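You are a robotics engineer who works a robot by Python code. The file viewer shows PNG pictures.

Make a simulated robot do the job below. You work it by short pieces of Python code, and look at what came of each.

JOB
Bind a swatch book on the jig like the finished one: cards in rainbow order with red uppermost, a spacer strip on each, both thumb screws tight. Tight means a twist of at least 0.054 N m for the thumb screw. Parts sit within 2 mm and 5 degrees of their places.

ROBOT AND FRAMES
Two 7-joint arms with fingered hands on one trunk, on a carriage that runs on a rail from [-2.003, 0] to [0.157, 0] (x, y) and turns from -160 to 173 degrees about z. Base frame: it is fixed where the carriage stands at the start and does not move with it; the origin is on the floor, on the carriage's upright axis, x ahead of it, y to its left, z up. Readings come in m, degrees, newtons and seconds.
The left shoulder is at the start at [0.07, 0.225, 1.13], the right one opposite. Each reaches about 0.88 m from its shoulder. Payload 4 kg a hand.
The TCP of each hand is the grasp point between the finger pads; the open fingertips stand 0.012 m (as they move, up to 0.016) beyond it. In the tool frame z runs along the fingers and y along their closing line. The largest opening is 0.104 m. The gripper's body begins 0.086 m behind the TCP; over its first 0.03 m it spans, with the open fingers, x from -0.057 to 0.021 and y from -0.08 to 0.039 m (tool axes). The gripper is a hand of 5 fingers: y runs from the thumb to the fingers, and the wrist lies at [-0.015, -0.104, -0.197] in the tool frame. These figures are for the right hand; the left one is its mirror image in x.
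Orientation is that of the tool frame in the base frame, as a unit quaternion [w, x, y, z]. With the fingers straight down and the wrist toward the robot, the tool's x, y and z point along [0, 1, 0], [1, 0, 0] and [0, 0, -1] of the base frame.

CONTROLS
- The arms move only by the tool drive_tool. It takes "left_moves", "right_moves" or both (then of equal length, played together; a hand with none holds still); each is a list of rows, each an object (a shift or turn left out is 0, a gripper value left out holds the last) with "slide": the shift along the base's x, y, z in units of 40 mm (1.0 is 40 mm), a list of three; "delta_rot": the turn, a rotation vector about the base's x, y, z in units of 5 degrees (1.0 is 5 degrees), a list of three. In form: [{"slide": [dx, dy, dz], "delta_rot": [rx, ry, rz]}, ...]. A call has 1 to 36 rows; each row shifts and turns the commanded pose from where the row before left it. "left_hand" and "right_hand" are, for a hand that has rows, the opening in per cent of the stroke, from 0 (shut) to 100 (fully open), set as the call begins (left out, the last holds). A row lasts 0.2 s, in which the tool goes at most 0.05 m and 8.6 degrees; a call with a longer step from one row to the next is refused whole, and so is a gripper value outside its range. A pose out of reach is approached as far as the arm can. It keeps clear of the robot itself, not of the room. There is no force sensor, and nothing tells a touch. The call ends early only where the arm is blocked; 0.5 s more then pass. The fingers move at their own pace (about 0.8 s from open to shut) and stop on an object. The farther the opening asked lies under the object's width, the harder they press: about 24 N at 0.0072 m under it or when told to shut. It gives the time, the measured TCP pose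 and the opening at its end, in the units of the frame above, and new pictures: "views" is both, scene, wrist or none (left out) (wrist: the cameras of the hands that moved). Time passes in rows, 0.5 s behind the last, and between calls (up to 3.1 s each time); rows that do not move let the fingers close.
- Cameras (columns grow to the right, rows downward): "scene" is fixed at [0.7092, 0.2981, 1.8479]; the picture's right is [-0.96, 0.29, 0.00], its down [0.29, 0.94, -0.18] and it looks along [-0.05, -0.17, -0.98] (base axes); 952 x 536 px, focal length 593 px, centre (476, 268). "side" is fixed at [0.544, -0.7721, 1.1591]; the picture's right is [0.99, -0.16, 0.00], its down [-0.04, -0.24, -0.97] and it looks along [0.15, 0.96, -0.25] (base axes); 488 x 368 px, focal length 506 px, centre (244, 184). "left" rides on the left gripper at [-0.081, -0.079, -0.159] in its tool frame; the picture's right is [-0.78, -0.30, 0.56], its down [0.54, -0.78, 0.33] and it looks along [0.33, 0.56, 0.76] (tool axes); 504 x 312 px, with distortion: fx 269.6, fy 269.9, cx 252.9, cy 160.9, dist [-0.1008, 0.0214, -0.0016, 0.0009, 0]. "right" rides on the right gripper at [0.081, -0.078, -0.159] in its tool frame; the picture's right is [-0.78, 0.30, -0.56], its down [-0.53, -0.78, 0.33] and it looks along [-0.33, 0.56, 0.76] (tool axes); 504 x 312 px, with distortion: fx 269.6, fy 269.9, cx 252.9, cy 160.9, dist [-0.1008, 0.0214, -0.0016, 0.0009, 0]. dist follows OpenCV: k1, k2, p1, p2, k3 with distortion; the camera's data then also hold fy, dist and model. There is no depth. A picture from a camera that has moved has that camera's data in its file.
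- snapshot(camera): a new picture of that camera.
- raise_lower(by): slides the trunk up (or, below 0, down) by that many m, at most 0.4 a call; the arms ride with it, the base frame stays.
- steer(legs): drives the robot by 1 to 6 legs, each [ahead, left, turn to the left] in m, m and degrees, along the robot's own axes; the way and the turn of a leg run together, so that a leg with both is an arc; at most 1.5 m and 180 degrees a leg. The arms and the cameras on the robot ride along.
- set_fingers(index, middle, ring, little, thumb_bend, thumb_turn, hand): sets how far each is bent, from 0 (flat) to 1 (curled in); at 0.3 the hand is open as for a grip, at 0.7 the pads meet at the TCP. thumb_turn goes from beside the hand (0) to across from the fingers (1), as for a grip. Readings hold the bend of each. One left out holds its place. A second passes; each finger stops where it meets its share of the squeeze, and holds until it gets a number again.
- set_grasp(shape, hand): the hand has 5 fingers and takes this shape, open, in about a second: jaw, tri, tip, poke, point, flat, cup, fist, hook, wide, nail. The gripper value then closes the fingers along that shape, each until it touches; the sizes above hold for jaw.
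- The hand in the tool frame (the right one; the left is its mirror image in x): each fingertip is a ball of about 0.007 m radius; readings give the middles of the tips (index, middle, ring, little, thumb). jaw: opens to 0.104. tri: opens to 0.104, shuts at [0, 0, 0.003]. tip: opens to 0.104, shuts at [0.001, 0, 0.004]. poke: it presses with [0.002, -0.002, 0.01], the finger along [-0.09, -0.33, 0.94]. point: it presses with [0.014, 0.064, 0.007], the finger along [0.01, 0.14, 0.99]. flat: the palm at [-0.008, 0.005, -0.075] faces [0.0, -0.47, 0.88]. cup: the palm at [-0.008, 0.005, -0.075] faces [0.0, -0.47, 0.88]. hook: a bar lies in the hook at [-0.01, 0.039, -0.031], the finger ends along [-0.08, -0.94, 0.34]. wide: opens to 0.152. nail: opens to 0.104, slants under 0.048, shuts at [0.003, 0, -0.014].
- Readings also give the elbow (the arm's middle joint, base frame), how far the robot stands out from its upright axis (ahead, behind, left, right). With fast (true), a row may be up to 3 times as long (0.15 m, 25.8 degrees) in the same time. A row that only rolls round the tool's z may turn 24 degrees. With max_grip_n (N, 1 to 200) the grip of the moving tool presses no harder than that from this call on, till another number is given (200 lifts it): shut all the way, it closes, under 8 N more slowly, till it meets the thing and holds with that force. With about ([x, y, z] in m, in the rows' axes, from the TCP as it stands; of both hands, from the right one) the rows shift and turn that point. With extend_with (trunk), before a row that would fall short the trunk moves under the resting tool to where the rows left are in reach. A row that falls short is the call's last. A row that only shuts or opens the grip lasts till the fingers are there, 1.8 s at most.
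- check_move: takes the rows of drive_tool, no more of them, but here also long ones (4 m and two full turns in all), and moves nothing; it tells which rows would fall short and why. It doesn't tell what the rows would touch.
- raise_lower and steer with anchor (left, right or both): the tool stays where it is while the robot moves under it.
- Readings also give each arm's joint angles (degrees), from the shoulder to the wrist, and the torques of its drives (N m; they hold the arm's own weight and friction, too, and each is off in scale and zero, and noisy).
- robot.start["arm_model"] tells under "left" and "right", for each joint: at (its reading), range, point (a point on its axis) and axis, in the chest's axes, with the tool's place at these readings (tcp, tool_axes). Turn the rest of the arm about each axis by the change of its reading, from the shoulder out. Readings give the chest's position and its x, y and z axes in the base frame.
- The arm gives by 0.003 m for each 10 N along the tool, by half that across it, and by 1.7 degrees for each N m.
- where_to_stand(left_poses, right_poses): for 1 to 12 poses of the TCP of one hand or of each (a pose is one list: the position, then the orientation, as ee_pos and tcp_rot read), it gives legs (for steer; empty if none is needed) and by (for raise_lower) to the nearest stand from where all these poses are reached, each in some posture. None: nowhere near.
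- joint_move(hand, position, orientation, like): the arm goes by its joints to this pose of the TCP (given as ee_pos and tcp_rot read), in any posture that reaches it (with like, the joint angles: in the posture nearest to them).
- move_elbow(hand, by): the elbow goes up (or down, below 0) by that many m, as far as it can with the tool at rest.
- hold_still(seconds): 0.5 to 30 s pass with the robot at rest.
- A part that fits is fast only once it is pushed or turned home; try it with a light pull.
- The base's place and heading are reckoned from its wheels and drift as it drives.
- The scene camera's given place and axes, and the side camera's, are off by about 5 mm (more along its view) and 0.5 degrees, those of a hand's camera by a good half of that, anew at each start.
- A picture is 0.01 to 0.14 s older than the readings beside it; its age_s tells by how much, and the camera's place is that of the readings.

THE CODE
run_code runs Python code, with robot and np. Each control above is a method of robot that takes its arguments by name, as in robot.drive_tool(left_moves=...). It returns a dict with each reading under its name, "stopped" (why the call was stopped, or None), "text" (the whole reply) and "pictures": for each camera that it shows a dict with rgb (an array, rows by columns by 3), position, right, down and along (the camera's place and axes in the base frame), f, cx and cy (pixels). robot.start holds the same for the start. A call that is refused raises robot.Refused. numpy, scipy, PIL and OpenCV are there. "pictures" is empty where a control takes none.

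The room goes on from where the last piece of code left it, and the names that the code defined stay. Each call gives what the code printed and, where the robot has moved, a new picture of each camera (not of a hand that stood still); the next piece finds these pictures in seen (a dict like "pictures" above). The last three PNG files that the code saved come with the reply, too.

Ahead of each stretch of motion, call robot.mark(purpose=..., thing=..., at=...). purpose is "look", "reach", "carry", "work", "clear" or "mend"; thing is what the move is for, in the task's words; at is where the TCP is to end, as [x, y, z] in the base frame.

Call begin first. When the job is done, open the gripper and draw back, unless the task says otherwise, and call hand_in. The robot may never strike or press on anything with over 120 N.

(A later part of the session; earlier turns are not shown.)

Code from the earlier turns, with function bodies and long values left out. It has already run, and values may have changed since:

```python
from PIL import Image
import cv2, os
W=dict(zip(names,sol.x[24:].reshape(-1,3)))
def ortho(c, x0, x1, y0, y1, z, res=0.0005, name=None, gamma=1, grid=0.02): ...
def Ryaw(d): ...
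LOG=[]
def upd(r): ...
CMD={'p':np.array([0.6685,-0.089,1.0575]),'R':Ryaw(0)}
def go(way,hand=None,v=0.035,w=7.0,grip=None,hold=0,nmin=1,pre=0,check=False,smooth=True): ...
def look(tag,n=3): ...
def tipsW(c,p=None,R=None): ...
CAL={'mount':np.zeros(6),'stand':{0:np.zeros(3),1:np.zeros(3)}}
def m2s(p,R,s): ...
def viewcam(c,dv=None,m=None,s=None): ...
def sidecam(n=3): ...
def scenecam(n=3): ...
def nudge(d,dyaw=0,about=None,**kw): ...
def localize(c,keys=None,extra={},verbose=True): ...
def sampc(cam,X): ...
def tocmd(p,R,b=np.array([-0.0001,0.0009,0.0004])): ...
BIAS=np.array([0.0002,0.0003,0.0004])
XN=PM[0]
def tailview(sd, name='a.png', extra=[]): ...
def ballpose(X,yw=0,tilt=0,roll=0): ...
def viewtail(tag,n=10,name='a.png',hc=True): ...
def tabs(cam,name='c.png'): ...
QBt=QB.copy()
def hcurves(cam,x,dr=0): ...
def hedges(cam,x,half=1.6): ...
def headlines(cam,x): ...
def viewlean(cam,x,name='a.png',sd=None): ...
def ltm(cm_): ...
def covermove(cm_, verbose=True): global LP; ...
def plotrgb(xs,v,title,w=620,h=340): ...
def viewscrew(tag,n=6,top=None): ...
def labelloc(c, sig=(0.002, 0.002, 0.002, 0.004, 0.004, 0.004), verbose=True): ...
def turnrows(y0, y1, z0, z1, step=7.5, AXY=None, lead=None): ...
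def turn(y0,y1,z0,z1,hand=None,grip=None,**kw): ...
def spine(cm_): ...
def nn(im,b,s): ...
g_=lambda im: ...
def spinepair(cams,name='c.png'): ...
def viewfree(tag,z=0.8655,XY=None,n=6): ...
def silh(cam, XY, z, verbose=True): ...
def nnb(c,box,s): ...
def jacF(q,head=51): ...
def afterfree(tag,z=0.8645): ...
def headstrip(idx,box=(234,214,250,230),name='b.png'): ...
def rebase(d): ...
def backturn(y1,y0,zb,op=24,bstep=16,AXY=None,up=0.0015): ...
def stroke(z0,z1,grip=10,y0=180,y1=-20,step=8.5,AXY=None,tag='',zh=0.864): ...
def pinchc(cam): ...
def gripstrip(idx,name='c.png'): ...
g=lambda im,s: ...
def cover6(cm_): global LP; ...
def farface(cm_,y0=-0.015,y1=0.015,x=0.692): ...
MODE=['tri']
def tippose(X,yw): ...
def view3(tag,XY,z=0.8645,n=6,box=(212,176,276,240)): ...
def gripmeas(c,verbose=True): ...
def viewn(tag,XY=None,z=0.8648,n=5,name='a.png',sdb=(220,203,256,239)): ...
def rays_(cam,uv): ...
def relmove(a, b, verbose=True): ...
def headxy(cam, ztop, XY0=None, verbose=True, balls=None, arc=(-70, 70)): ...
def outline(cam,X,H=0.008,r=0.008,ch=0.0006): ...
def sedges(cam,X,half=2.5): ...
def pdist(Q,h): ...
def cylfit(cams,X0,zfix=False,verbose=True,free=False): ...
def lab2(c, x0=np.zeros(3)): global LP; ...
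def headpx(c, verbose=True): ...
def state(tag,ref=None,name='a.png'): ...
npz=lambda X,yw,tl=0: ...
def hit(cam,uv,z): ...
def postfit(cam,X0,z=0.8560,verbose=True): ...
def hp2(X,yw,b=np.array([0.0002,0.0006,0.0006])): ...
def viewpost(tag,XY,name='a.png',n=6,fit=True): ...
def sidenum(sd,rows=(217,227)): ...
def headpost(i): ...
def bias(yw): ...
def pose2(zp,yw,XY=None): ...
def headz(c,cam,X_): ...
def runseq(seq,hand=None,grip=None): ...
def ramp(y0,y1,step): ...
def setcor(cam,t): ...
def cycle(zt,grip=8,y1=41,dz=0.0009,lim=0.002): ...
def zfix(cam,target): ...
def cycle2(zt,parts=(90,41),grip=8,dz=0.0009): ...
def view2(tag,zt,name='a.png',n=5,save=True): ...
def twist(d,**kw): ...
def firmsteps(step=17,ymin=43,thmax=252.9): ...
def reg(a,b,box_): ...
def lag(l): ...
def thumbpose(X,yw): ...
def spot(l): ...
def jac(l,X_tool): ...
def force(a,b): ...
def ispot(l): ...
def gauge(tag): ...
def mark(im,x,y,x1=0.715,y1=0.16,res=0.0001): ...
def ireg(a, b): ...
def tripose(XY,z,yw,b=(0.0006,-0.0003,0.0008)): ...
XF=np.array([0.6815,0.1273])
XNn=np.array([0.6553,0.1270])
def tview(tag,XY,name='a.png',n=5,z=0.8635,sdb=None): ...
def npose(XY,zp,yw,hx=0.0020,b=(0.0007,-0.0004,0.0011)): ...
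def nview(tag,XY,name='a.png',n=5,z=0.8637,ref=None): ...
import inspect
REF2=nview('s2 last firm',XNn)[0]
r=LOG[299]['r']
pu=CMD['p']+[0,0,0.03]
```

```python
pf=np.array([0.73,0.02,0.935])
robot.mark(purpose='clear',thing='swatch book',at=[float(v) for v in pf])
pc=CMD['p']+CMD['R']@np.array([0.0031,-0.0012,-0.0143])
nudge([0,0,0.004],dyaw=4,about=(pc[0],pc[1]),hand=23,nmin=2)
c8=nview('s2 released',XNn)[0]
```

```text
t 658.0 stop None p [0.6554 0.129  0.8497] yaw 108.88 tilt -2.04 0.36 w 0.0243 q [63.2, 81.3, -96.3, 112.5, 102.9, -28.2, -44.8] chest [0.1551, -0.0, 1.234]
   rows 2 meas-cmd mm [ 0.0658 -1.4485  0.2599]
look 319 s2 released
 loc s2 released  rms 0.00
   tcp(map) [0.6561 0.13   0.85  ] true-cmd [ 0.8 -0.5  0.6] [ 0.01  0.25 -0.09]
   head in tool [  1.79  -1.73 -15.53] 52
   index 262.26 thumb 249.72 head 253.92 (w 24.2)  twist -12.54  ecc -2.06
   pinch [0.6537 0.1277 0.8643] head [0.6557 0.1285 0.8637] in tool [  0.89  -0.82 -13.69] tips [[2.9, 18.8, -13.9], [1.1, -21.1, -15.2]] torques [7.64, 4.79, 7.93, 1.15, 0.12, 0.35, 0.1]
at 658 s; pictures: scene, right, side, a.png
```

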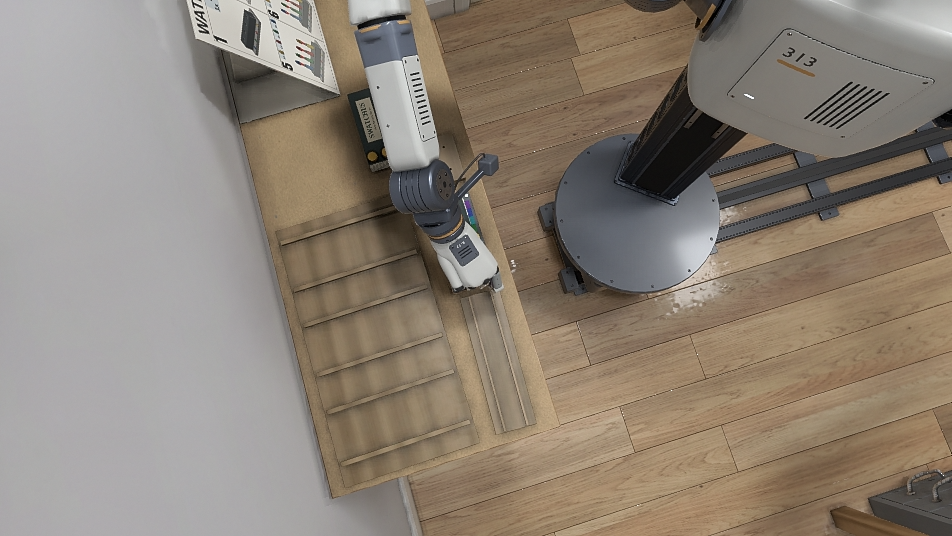

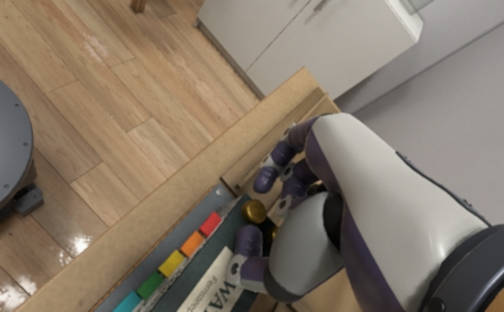

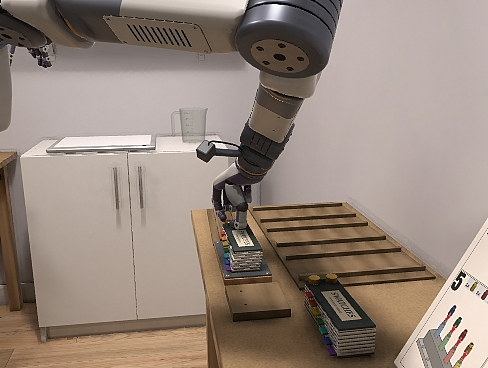

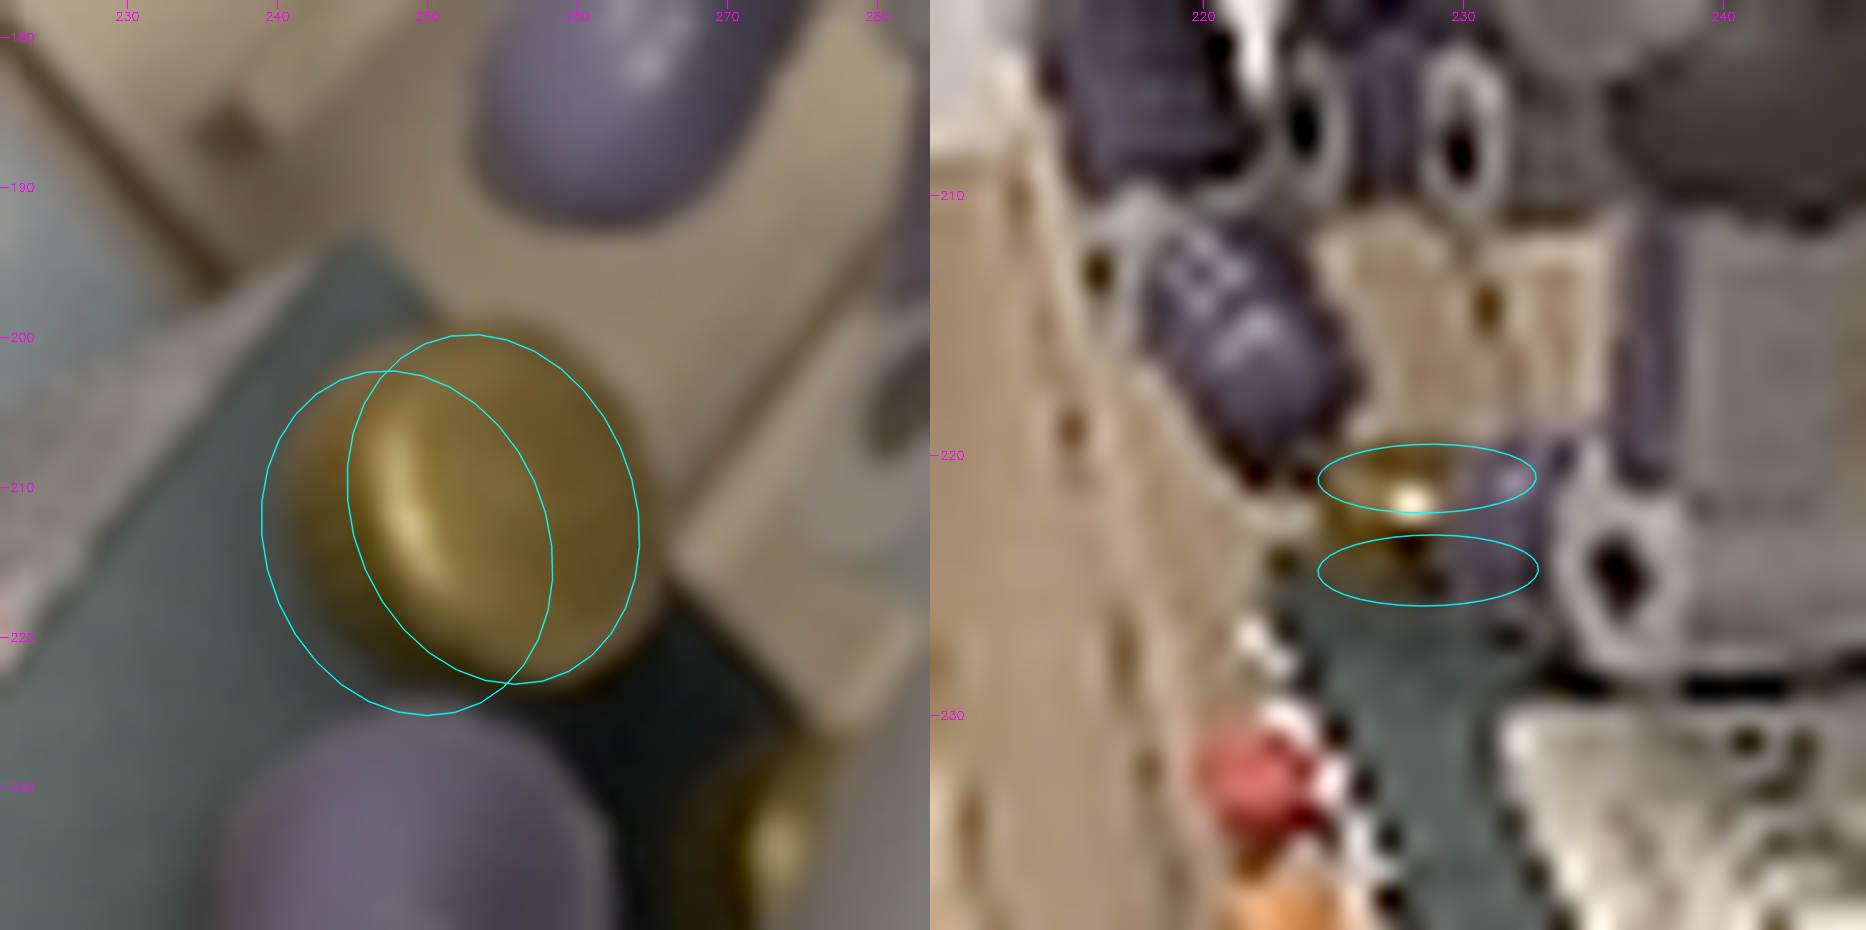

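```python
nudge([0.002,-0.002,0.038],dyaw=-8,v=0.02)
go((pf,Ryaw(45)),hand=100,v=0.03,w=7.5)
cF=look('final',n=8); camF=localize(cF); sdF=sidecam(10); scF=scenecam(10)
a=ortho(scF,0.615,0.715,-0.025,0.16,0.855,res=0.0001)
print(a.shape)
Image.fromarray(a).save('a.png'); tailview(sdF,'b.png'); tabs(camF,'c.png')
```

```text
t 659.1 stop None p [0.6582 0.1278 0.8885] yaw 101.01 tilt -2.34 0.35 w 0.0239 q [65.9, 85.8, -94.2, 118.7, 92.4, -29.3, -26.7] chest [0.1552, 0.0001, 1.2341]
   rows 3 meas-cmd mm [ 0.8658 -0.6485  1.0599]
t 661.3 stop None p [0.7313 0.0181 0.9361] yaw 44.71 tilt -0.40 0.54 w 0.0989 q [71.4, 106.3, -96.9, 131.0, 46.4, -39.4, 52.3] chest [0.1569, -0.0, 1.2344]
   rows 9 meas-cmd mm [ 1.3 -1.9  1.1]
look 320 final
 loc final j_ln j_rf j_rn rms 0.14
   tcp(map) [0.731  0.0178 0.9358] true-cmd [ 1.  -2.2  0.8] [ 0.42  0.1  -0.5 ]
(1000, 1850, 3)
   tabs outer/inner {'violet': '-2.1/-2.0', 'blue': '-1.4/-1.4', 'cyan': '-0.8/-0.9', 'green': '0.2/0.6', 'yellow': '0.4/2.5', 'orange': '1.0/1.9', 'red': '0.6/1.3'}
at 661 s; pictures: scene, right, side, a.png, b.png, c.png
```

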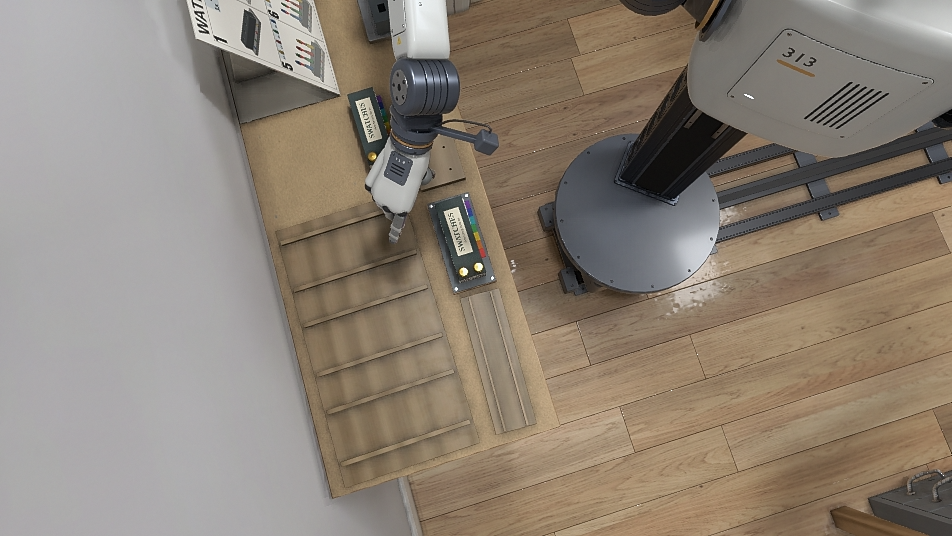

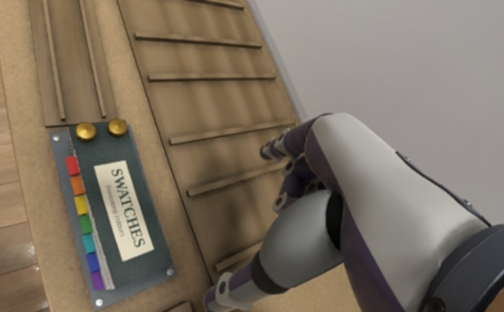

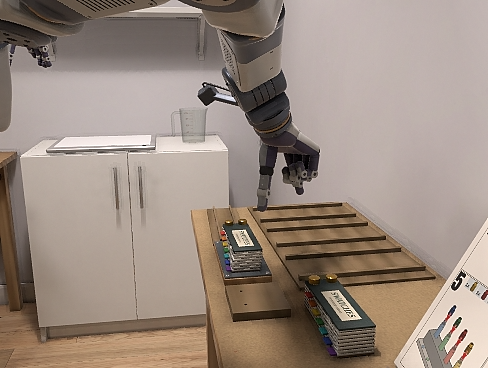

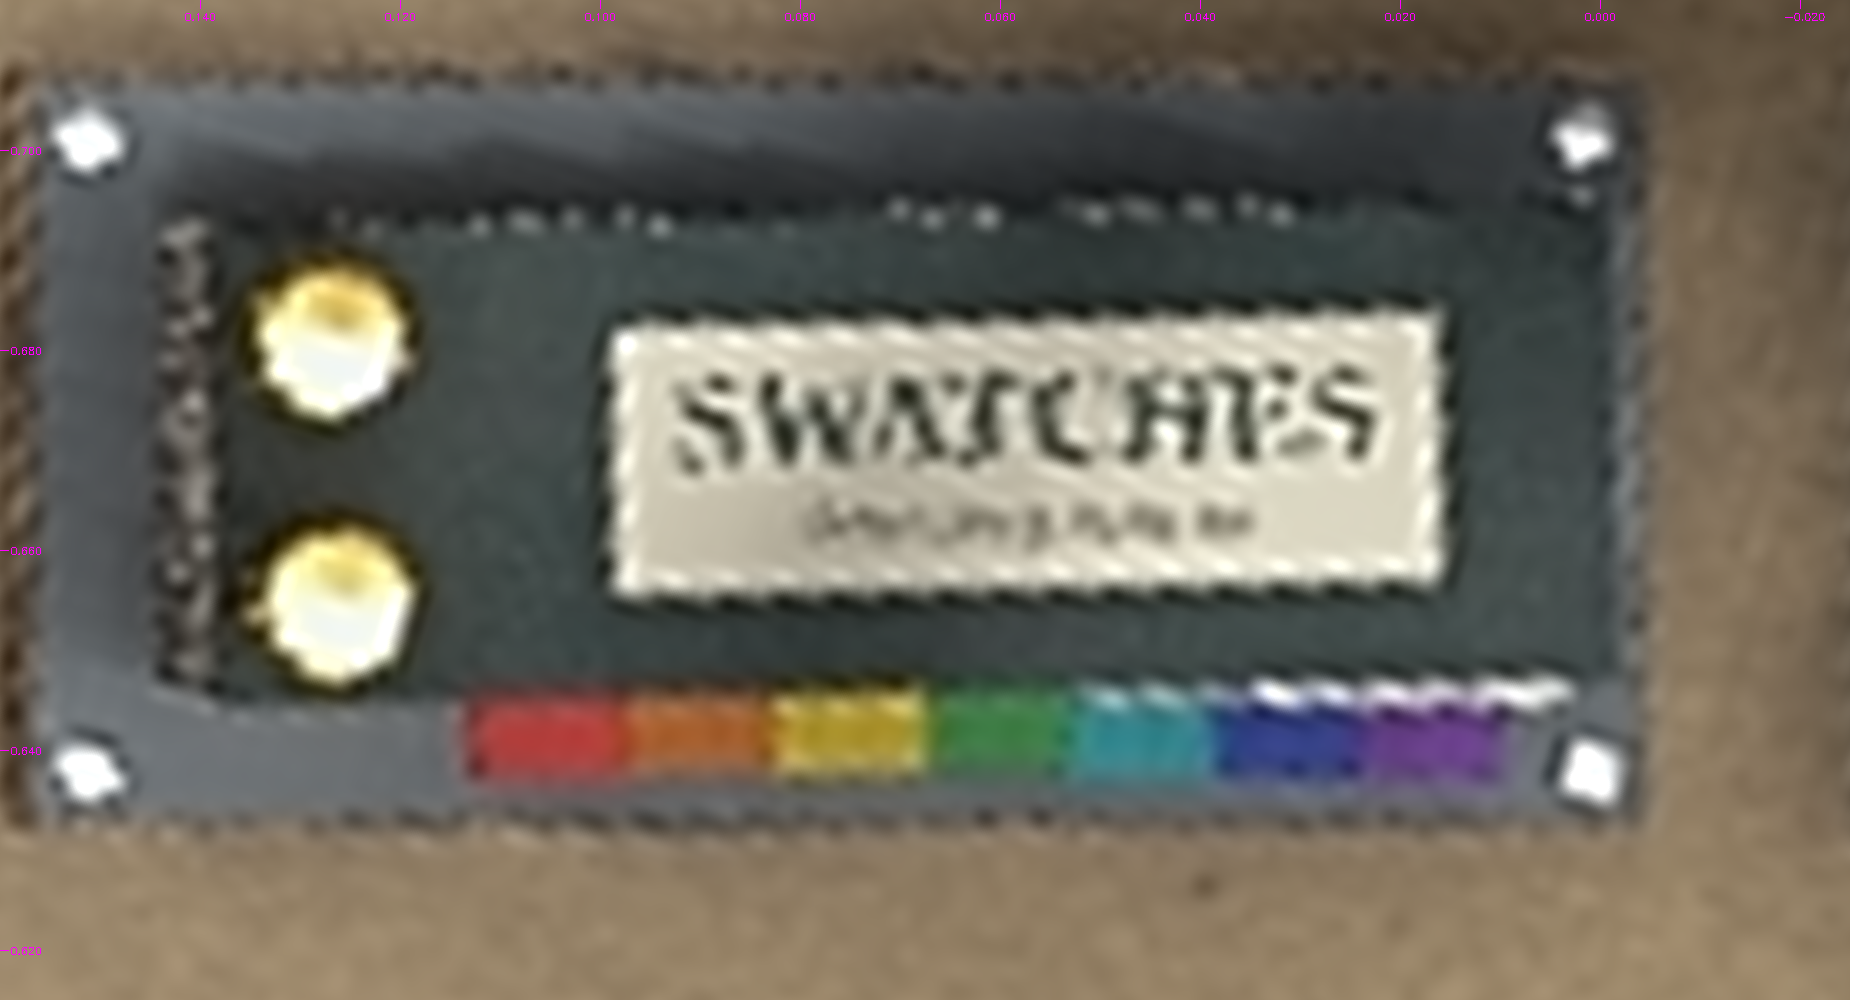

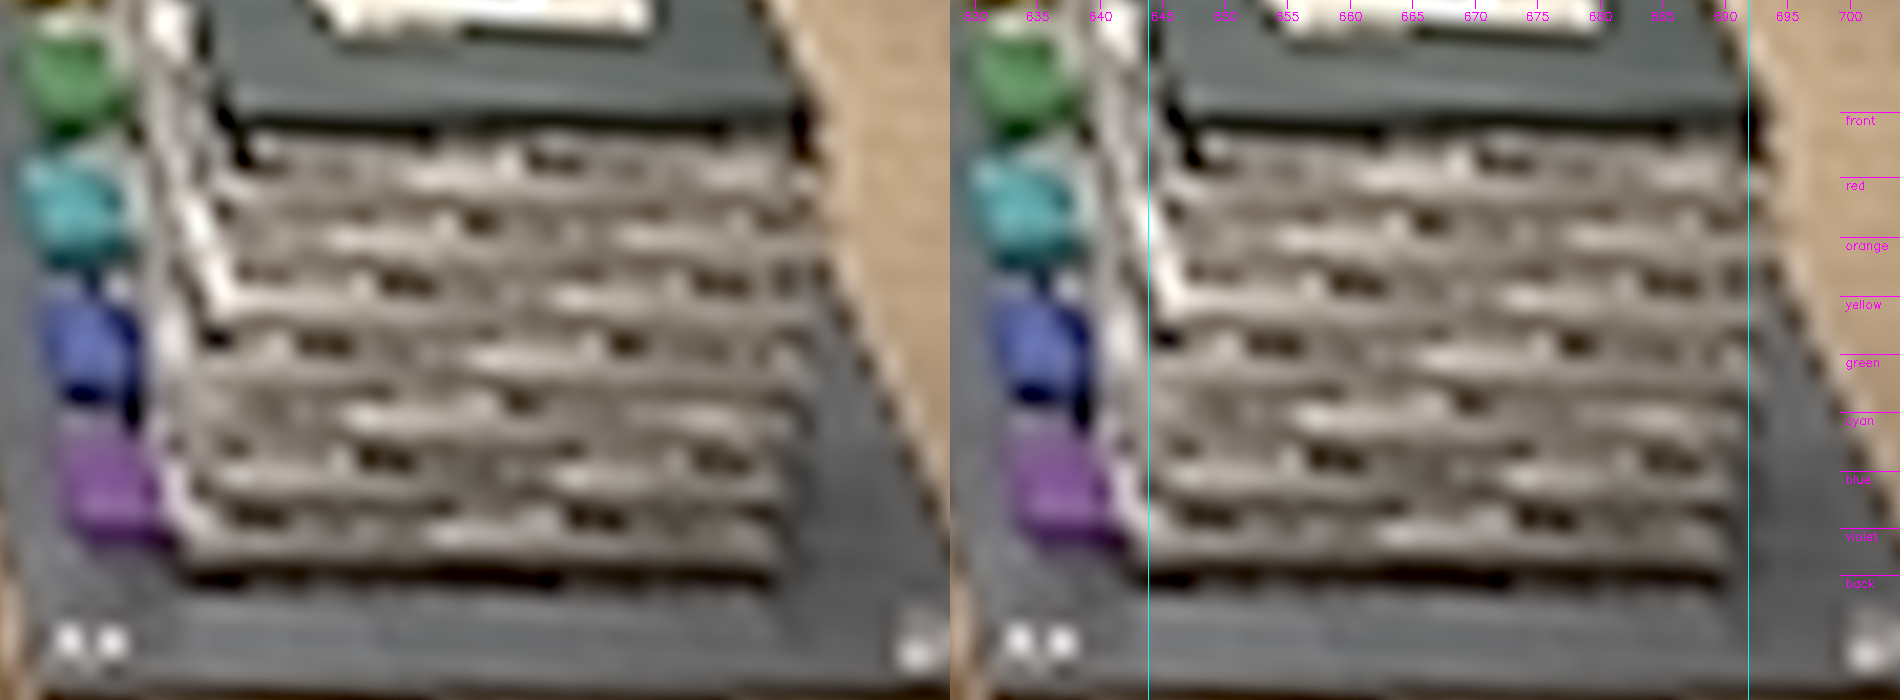

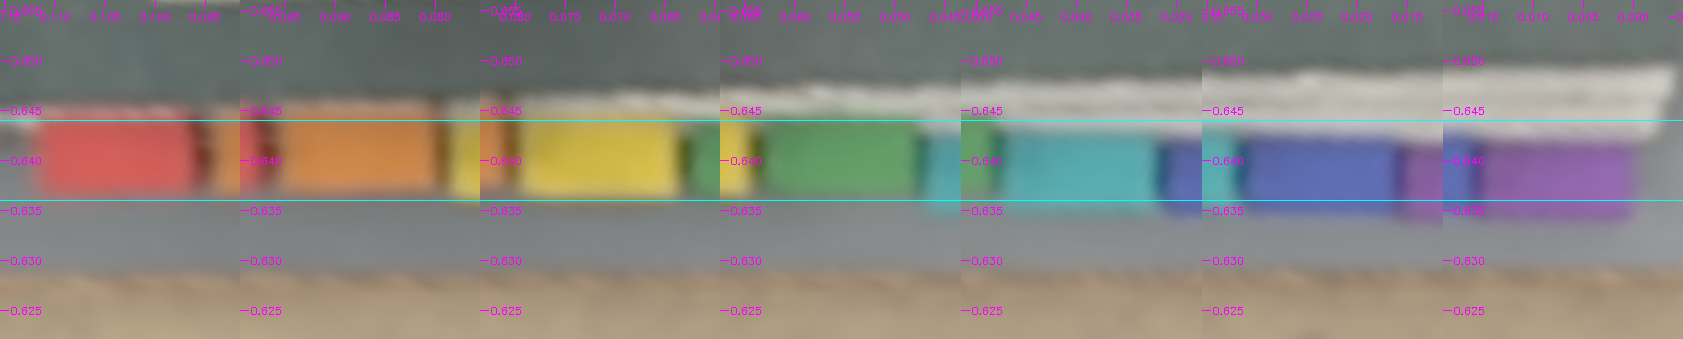

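```python
from scipy.ndimage import gaussian_filter1d
def labelfit(cam,z=0.8552):
    out={}
    ys=np.arange(0.022,0.094,0.002)
    for nm,x0,sg in(('lo',0.656,1),('hi',0.6835,-1)):
        e=[]
        for y in ys:
            xs=x0+np.arange(-0.005,0.005,0.00005); P=np.stack(np.broadcast_arrays(xs[None,:],(y+np.linspace(-0.001,0.001,5))[:,None],z),-1)
            v=sampc(cam,P).mean(0).sum(1); d=sg*gaussian_filter1d(v,8,order=1,mode='nearest'); e.append(xs[np.argmax(d)])
        out[nm]=np.polyfit(ys-0.067,e,1)
    xs=np.arange(0.660,0.680,0.002)
    for nm,y0,sg in(('tail',0.016,1),('head',0.0985,-1)):
        e=[]
        for x in xs:
            yy=y0+np.arange(-0.005,0.005,0.00005); P=np.stack(np.broadcast_arrays((x+np.linspace(-0.001,0.001,5))[:,None],yy[None,:],z),-1)
            v=sampc(cam,P).mean(0).sum(1); d=sg*gaussian_filter1d(v,8,order=1,mode='nearest'); e.append(yy[np.argmax(d)])
        out[nm]=np.mean(e)
    m=(out['lo']+out['hi'])/2
    print('label centre line: offset at y=.067 %.2f mm, yaw %.2f deg, at posts %.2f, at tail %.2f; width %.1f; y ends %.4f %.4f mid %.4f'%(1000*(m[1]-XN),-np.degrees(m[0]),1000*(m[1]+m[0]*0.06-XN),1000*(m[1]-m[0]*0.07-XN),1000*(out['hi'][1]-out['lo'][1]),out['tail'],out['head'],(out['tail']+out['head'])/2))
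labelfit(scF); labelfit(camF)
for XY in (XF,XNn):
    print(cylfit([camF],[XY[0],XY[1],0.8637],zfix=True,verbose=False)[0])
for k in('j_rn','j_rf','j_ln','j_lf'): print(k,W[k])
for i in range(128,142): 
    r=LOG[i]['r']; print(i,LOG[i]['tag'],r['right_ee_pos'],r['right_tcp_rot'],r['right_width'],r['right_shape'],r['right_joint angles'],LOG[i]['stand'],r['robot x, y, heading'],r['chest position'])
```

```text
label centre line: offset at y=.067 1.36 mm, yaw 1.10 deg, at posts 0.21, at tail 2.71; width 26.6; y ends 0.0162 0.0986 mid 0.0574
label centre line: offset at y=.067 1.16 mm, yaw 0.88 deg, at posts 0.24, at tail 2.23; width 26.4; y ends 0.0162 0.0985 mid 0.0574
[0.6827 0.1287 0.8637]
[0.6564 0.1286 0.8637]
j_rn [ 0.6348 -0.0106  0.8157]
j_rf [ 0.701  -0.0107  0.8157]
j_ln [0.6353 0.1451 0.8158]
j_lf [0.7015 0.1451 0.8158]
128 front over posts [0.6692, 0.0704, 0.8568] [-0.064, 0.705, 0.703, 0.062] 0.0419 nail [51.5, 80.7, -93.1, 136.5, 15.9, -79.0, 129.1] 3 [0.1549, -0.0009, 51.0] [0.1562, -0.0009, 1.2279]
129 front entered [0.6697, 0.0719, 0.8491] [-0.064, 0.705, 0.703, 0.062] 0.0414 nail [57.3, 80.0, -100.1, 135.9, 15.4, -78.7, 130.7] 3 [0.1549, -0.0009, 51.0] [0.157, 0.0013, 1.2238]
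130 front placed [0.667, 0.0704, 0.8785] [-0.063, 0.706, 0.703, 0.063] 0.0476 nail [59.7, 82.6, -97.0, 139.6, 19.9, -80.8, 127.5] 3 [0.1549, -0.0009, 51.0] [0.1567, 0.0011, 1.2238]
131 above tail [0.665, 0.0014, 0.8438] [-0.123, 0.696, 0.696, 0.125] 0.0696 tip [49.0, 96.0, -107.1, 138.3, -7.8, -59.9, 145.8] 3 [0.1549, -0.0009, 51.0] [0.1568, 0.0013, 1.2238]
132 level 1 [0.6647, 0.002, 0.8273] [-0.123, 0.696, 0.696, 0.125] 0.0696 tip [48.0, 93.4, -108.1, 136.0, -9.8, -60.4, 148.1] 3 [0.1549, -0.0009, 51.0] [0.1569, 0.0012, 1.2238]
133 level 1 shut [0.6647, 0.002, 0.8274] [-0.122, 0.696, 0.696, 0.125] 0.055 tip [48.0, 93.5, -108.1, 136.0, -9.8, -60.4, 148.1] 3 [0.1549, -0.0009, 51.0] [0.157, 0.0012, 1.2238]
134 level 2 [0.6674, 0.0041, 0.833] [-0.122, 0.696, 0.696, 0.125] 0.055 tip [48.4, 94.5, -107.3, 136.4, -8.5, -59.6, 146.8] 3 [0.1549, -0.0009, 51.0] [0.1568, 0.0012, 1.2238]
135 level shut 2 [0.6675, 0.0039, 0.833] [-0.122, 0.696, 0.696, 0.125] 0.043 tip [48.4, 94.5, -107.2, 136.4, -8.5, -59.6, 146.9] 3 [0.1549, -0.0009, 51.0] [0.1569, 0.0012, 1.2238]
136 hover scr1 [0.6487, -0.0686, 0.8417] [-0.002, 0.42, 0.907, 0.003] 0.0541 tip [41.1, 109.3, -104.2, 136.3, -17.1, -34.1, 109.3] 3 [0.1549, -0.0009, 51.0] [0.1565, 0.0001, 1.2272]
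137 at scr1 [0.6497, -0.067, 0.8274] [-0.003, 0.421, 0.907, 0.003] 0.0214 tip [41.7, 106.5, -106.1, 134.2, -19.2, -35.2, 111.4] 3 [0.1549, -0.0009, 51.0] [0.1563, 0.0001, 1.2272]
138 scr1 gripped [0.6488, -0.0673, 0.8263] [-0.003, 0.421, 0.907, 0.003] 0.0107 tip [41.7, 106.3, -106.3, 134.3, -19.4, -35.4, 111.4] 3 [0.1549, -0.0009, 51.0] [0.1562, 0.0001, 1.2272]
139 scr1 up 5 [0.6502, -0.0678, 0.832] [-0.003, 0.421, 0.907, 0.003] 0.009 tip [41.5, 107.5, -105.4, 134.9, -18.5, -34.8, 110.7] 3 [0.1549, -0.0009, 51.0] [0.1563, 0.0002, 1.2271]
140 scr1 tipped [0.6502, -0.0678, 0.832] [-0.003, 0.421, 0.907, 0.003] 0.009 tip [41.5, 107.5, -105.4, 134.9, -18.5, -34.8, 110.7] 3 [0.1549, -0.0009, 51.0] [0.1563, 0.0002, 1.2271]
141 scr1 let go [0.6487, -0.0677, 0.8318] [-0.003, 0.421, 0.907, 0.003] 0.0339 tip [41.6, 107.3, -105.6, 134.8, -18.7, -34.9, 110.9] 3 [0.1549, -0.0009, 51.0] [0.1564, 0.0001, 1.2272]
at 661 s; pictures: none, as the robot has not moved
```

```python
cam299=viewcam(LOG[299])
try: labelfit(cam299)
except Exception as e: print(e)
for XY in (XF,XNn):
    print('299',cylfit([cam299],[XY[0],XY[1],0.8637],zfix=True,verbose=False)[0])
    print('hand+scene',cylfit([camF,scF],[XY[0],XY[1],0.8637],zfix=False,verbose=False)[0])
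    print('scene',cylfit([scF],[XY[0],XY[1],0.8637],zfix=True,verbose=False)[0])
def orth(cam,z):
    a=ortho(cam,0.625,0.71,-0.02,0.155,z,res=0.0001,gamma=0.6)
    def P(x,y): return (int((0.155-y)/0.0001),int((0.71-x)/0.0001))
    cv2.rectangle(a,P(XN+0.024,0.1372),P(XN-0.024,-0.0028),(0,255,255),1)
    return a
Image.fromarray(np.vstack([orth(camF,0.855),orth(cam299,0.855)])).save('a.png')
```

```text
label centre line: offset at y=.067 -0.22 mm, yaw -0.43 deg, at posts 0.23, at tail -0.74; width 26.5; y ends 0.0157 0.0968 mid 0.0563
299 [0.6826 0.1276 0.8637]
hand+scene [0.6822 0.1283 0.8643]
scene [0.6811 0.1289 0.8637]
299 [0.6574 0.1286 0.8637]
hand+scene [0.6555 0.1281 0.8642]
scene [0.6544 0.1262 0.8637]
at 661 s; pictures: a.png
```

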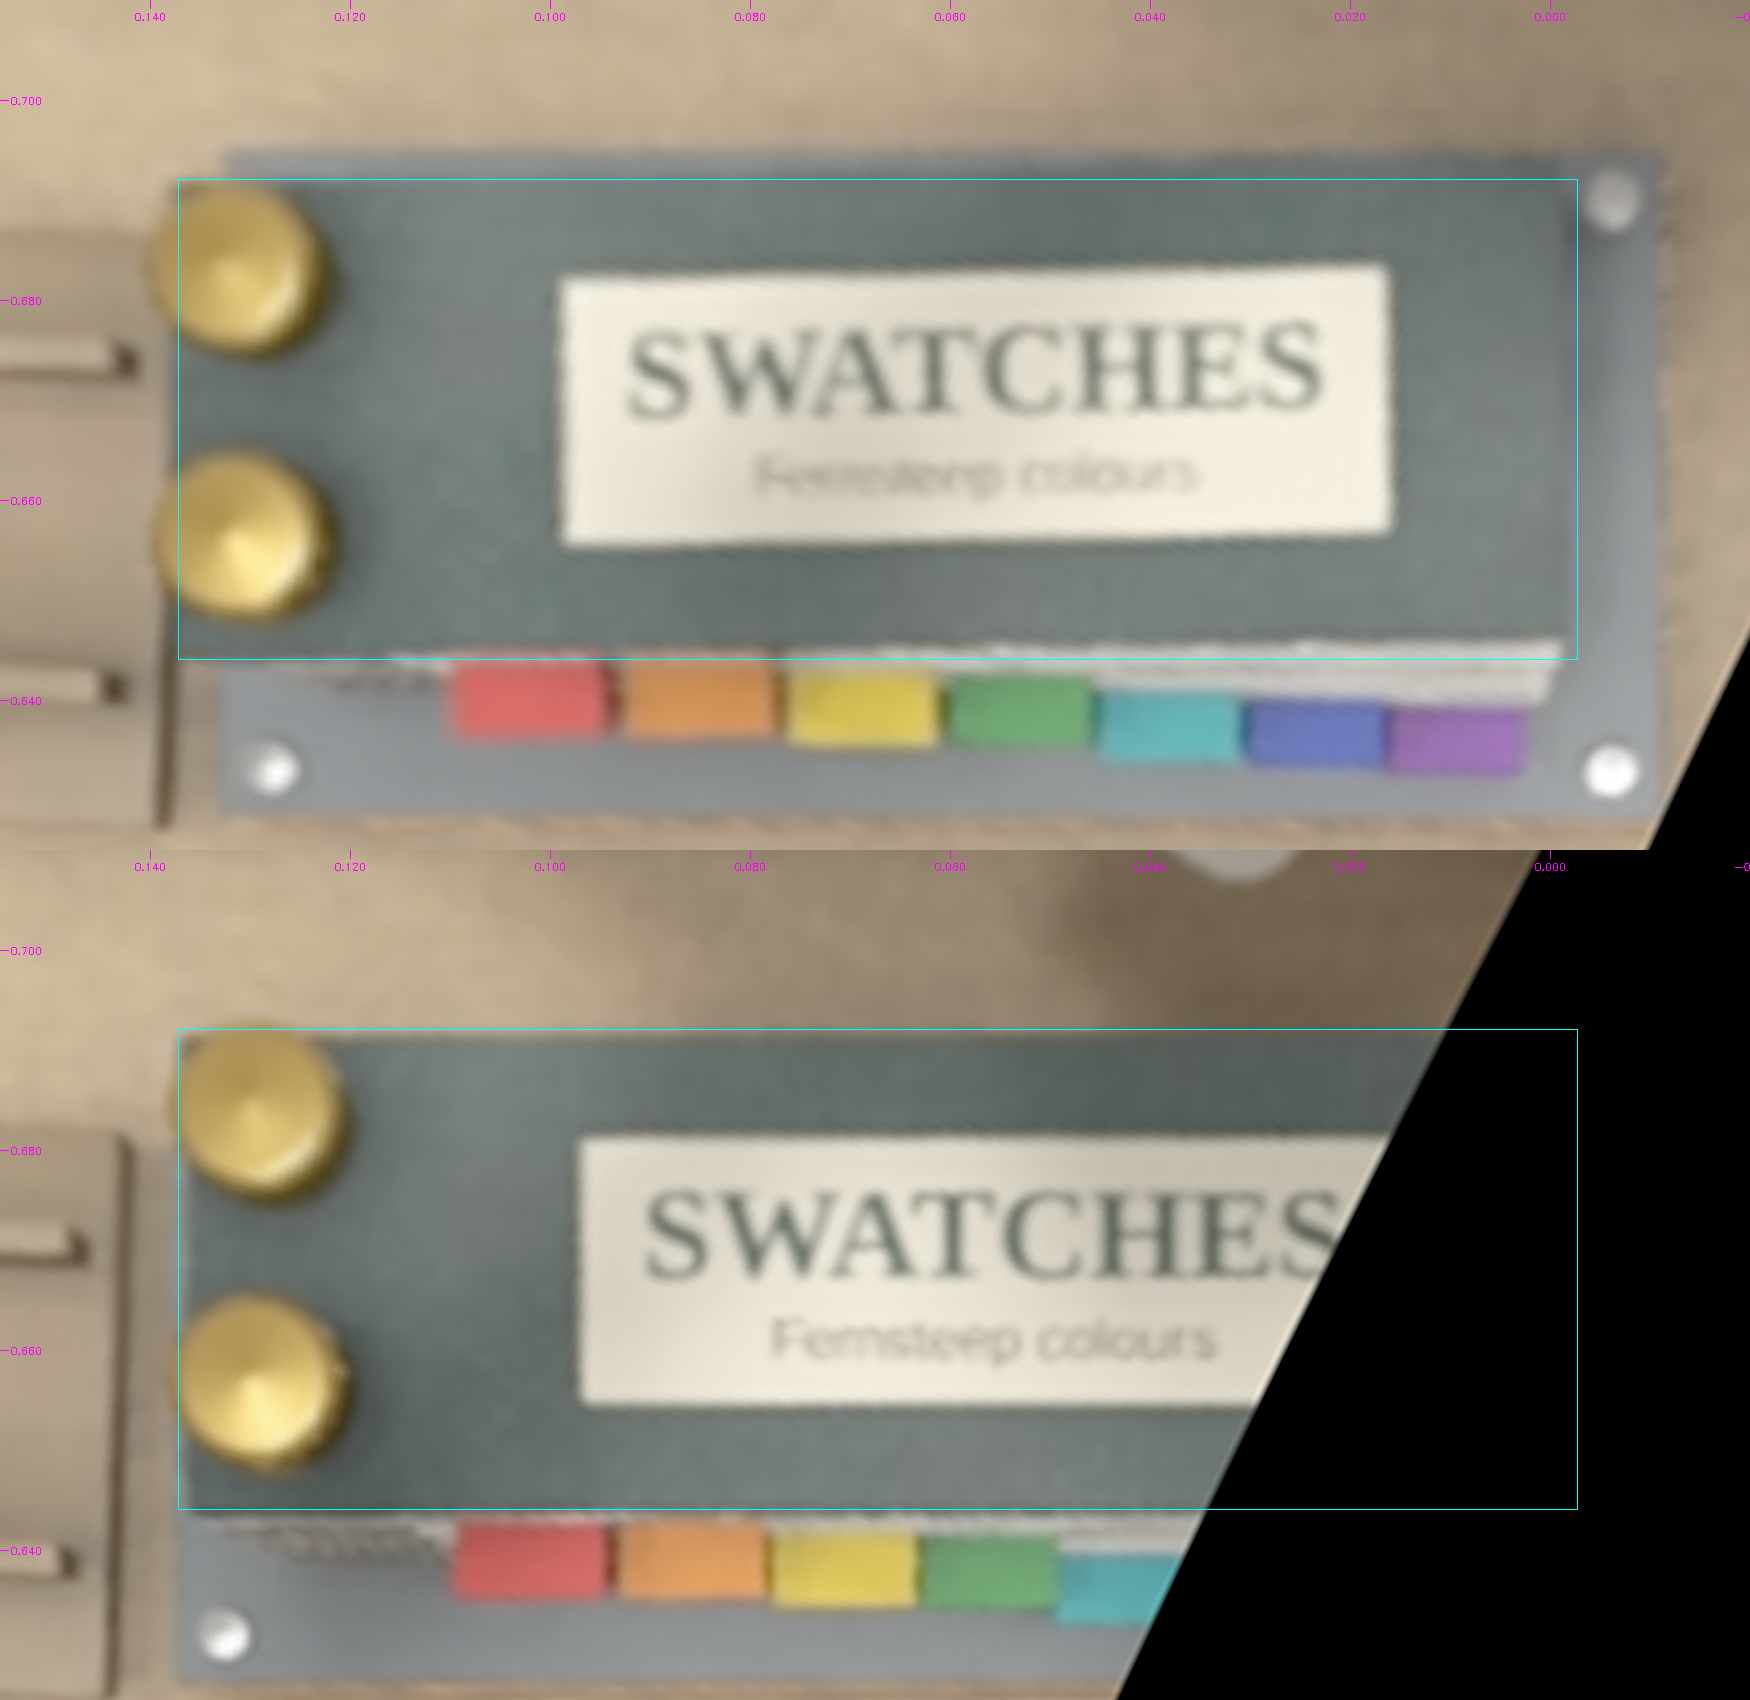

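```python
QB=QBt.copy()
for i in (131,132,134,135):
    c=LOG[i]; cm=viewcam(c); print(i,np.round(1000*(m2s(cm['tp'],cm['tR'],CAL['stand'][3])[0]-c['cmd_p']),1),'mid',np.round(cm['tp']+cm['tR']@QB,4),np.round(1000*np.array(c['r']['right_fingertips']),1)[[0,4]].tolist())
print(BIAS)
import re
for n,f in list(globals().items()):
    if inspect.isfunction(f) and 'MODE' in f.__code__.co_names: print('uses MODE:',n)
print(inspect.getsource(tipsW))
bq=np.array([0.0003,-0.0003,0.0006])
pA,RA=tocmd(*ballpose([0.669,0.004,0.876],0,20),bq); pB,RB=tocmd(*ballpose([0.6678,0.004,0.8482],0,20),bq)
go([(pA,RA),(pB,RB)],v=0.03,w=7.5,check=True)
```

```text
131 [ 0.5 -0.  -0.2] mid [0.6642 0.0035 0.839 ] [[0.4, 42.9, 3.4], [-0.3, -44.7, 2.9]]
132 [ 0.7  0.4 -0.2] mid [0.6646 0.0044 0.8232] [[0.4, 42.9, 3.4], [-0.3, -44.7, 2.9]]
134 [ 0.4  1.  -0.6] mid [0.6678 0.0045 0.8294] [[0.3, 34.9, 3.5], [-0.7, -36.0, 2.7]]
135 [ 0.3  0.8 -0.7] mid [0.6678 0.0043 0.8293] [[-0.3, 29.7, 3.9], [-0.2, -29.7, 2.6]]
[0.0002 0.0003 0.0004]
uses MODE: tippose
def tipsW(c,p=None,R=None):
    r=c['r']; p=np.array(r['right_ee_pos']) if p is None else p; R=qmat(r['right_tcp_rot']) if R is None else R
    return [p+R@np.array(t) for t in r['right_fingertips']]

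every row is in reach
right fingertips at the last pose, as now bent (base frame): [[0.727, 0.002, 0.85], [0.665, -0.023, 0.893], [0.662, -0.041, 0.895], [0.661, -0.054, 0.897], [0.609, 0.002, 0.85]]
at 661 s; pictures: scene, side
```

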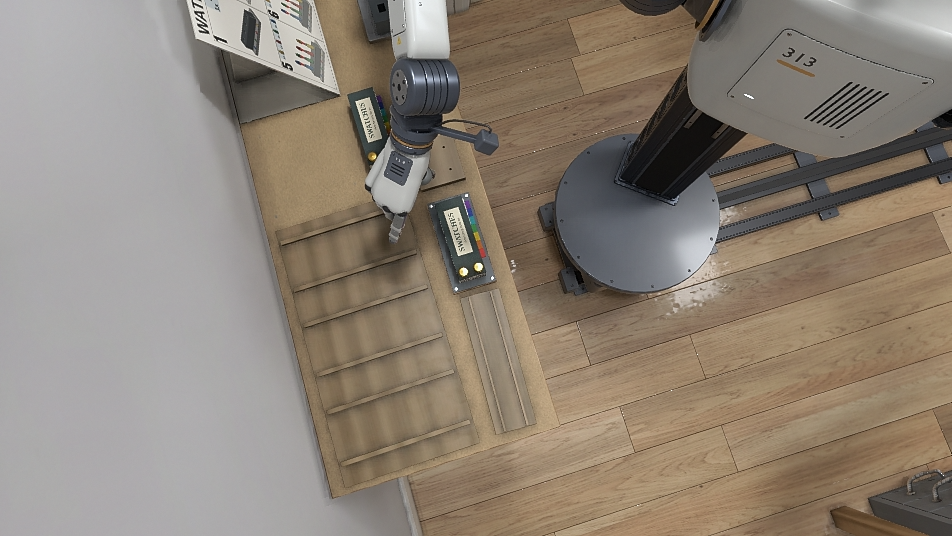

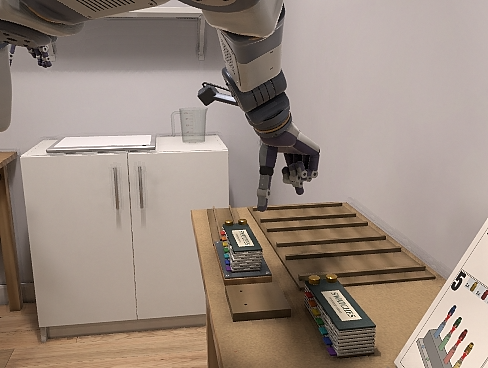

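```python
bq=np.array([0.0004,0.0005,0.0000])
pA,RA=tocmd(*ballpose([0.669,0.006,0.878],0,20),bq); pB,RB=tocmd(*ballpose([0.6678,0.006,0.8482],0,20),bq)
robot.mark(purpose='reach',thing='cards (square the stack)',at=[float(v) for v in pB])
r=robot.set_grasp(shape='tip',hand='right'); upd(r); MODE[0]='tip'
go([(pA,RA),(pB,RB)],hand=68,v=0.025,w=7.5,hold=1)
o1=viewtail('square open'); cm=o1[1]; print('middle',cm['tp']+cm['tR']@QB)
```

```text
t 662.2 stop None p [0.7312 0.0184 0.9359] yaw 44.82 tilt -0.29 0.49 w 0.0989 q [71.4, 106.2, -96.8, 131.0, 46.5, -39.4, 52.2] chest [0.157, 0.0001, 1.2344]
t 665.3 stop None p [0.6688 0.0034 0.8523] yaw 0.13 tilt -0.19 20.52 w 0.0679 q [74.2, 96.5, -131.0, 136.8, -7.5, -58.7, 143.1] chest [0.1565, 0.0008, 1.2398]
   rows 14 meas-cmd mm [ 1.4    -0.621   0.9137]
look 321 square open
 loc square open j_ln j_rf rms 0.13
   tcp(map) [0.668  0.0041 0.8515] true-cmd [0.6 0.1 0.1] [ 0.36 -0.15  0.01]
   balls [0.6256 0.005  0.8492] [0.7109 0.0052 0.8484]
middle [0.668  0.0056 0.8483]
at 665 s; pictures: scene, right, side, b.png, a.png
```

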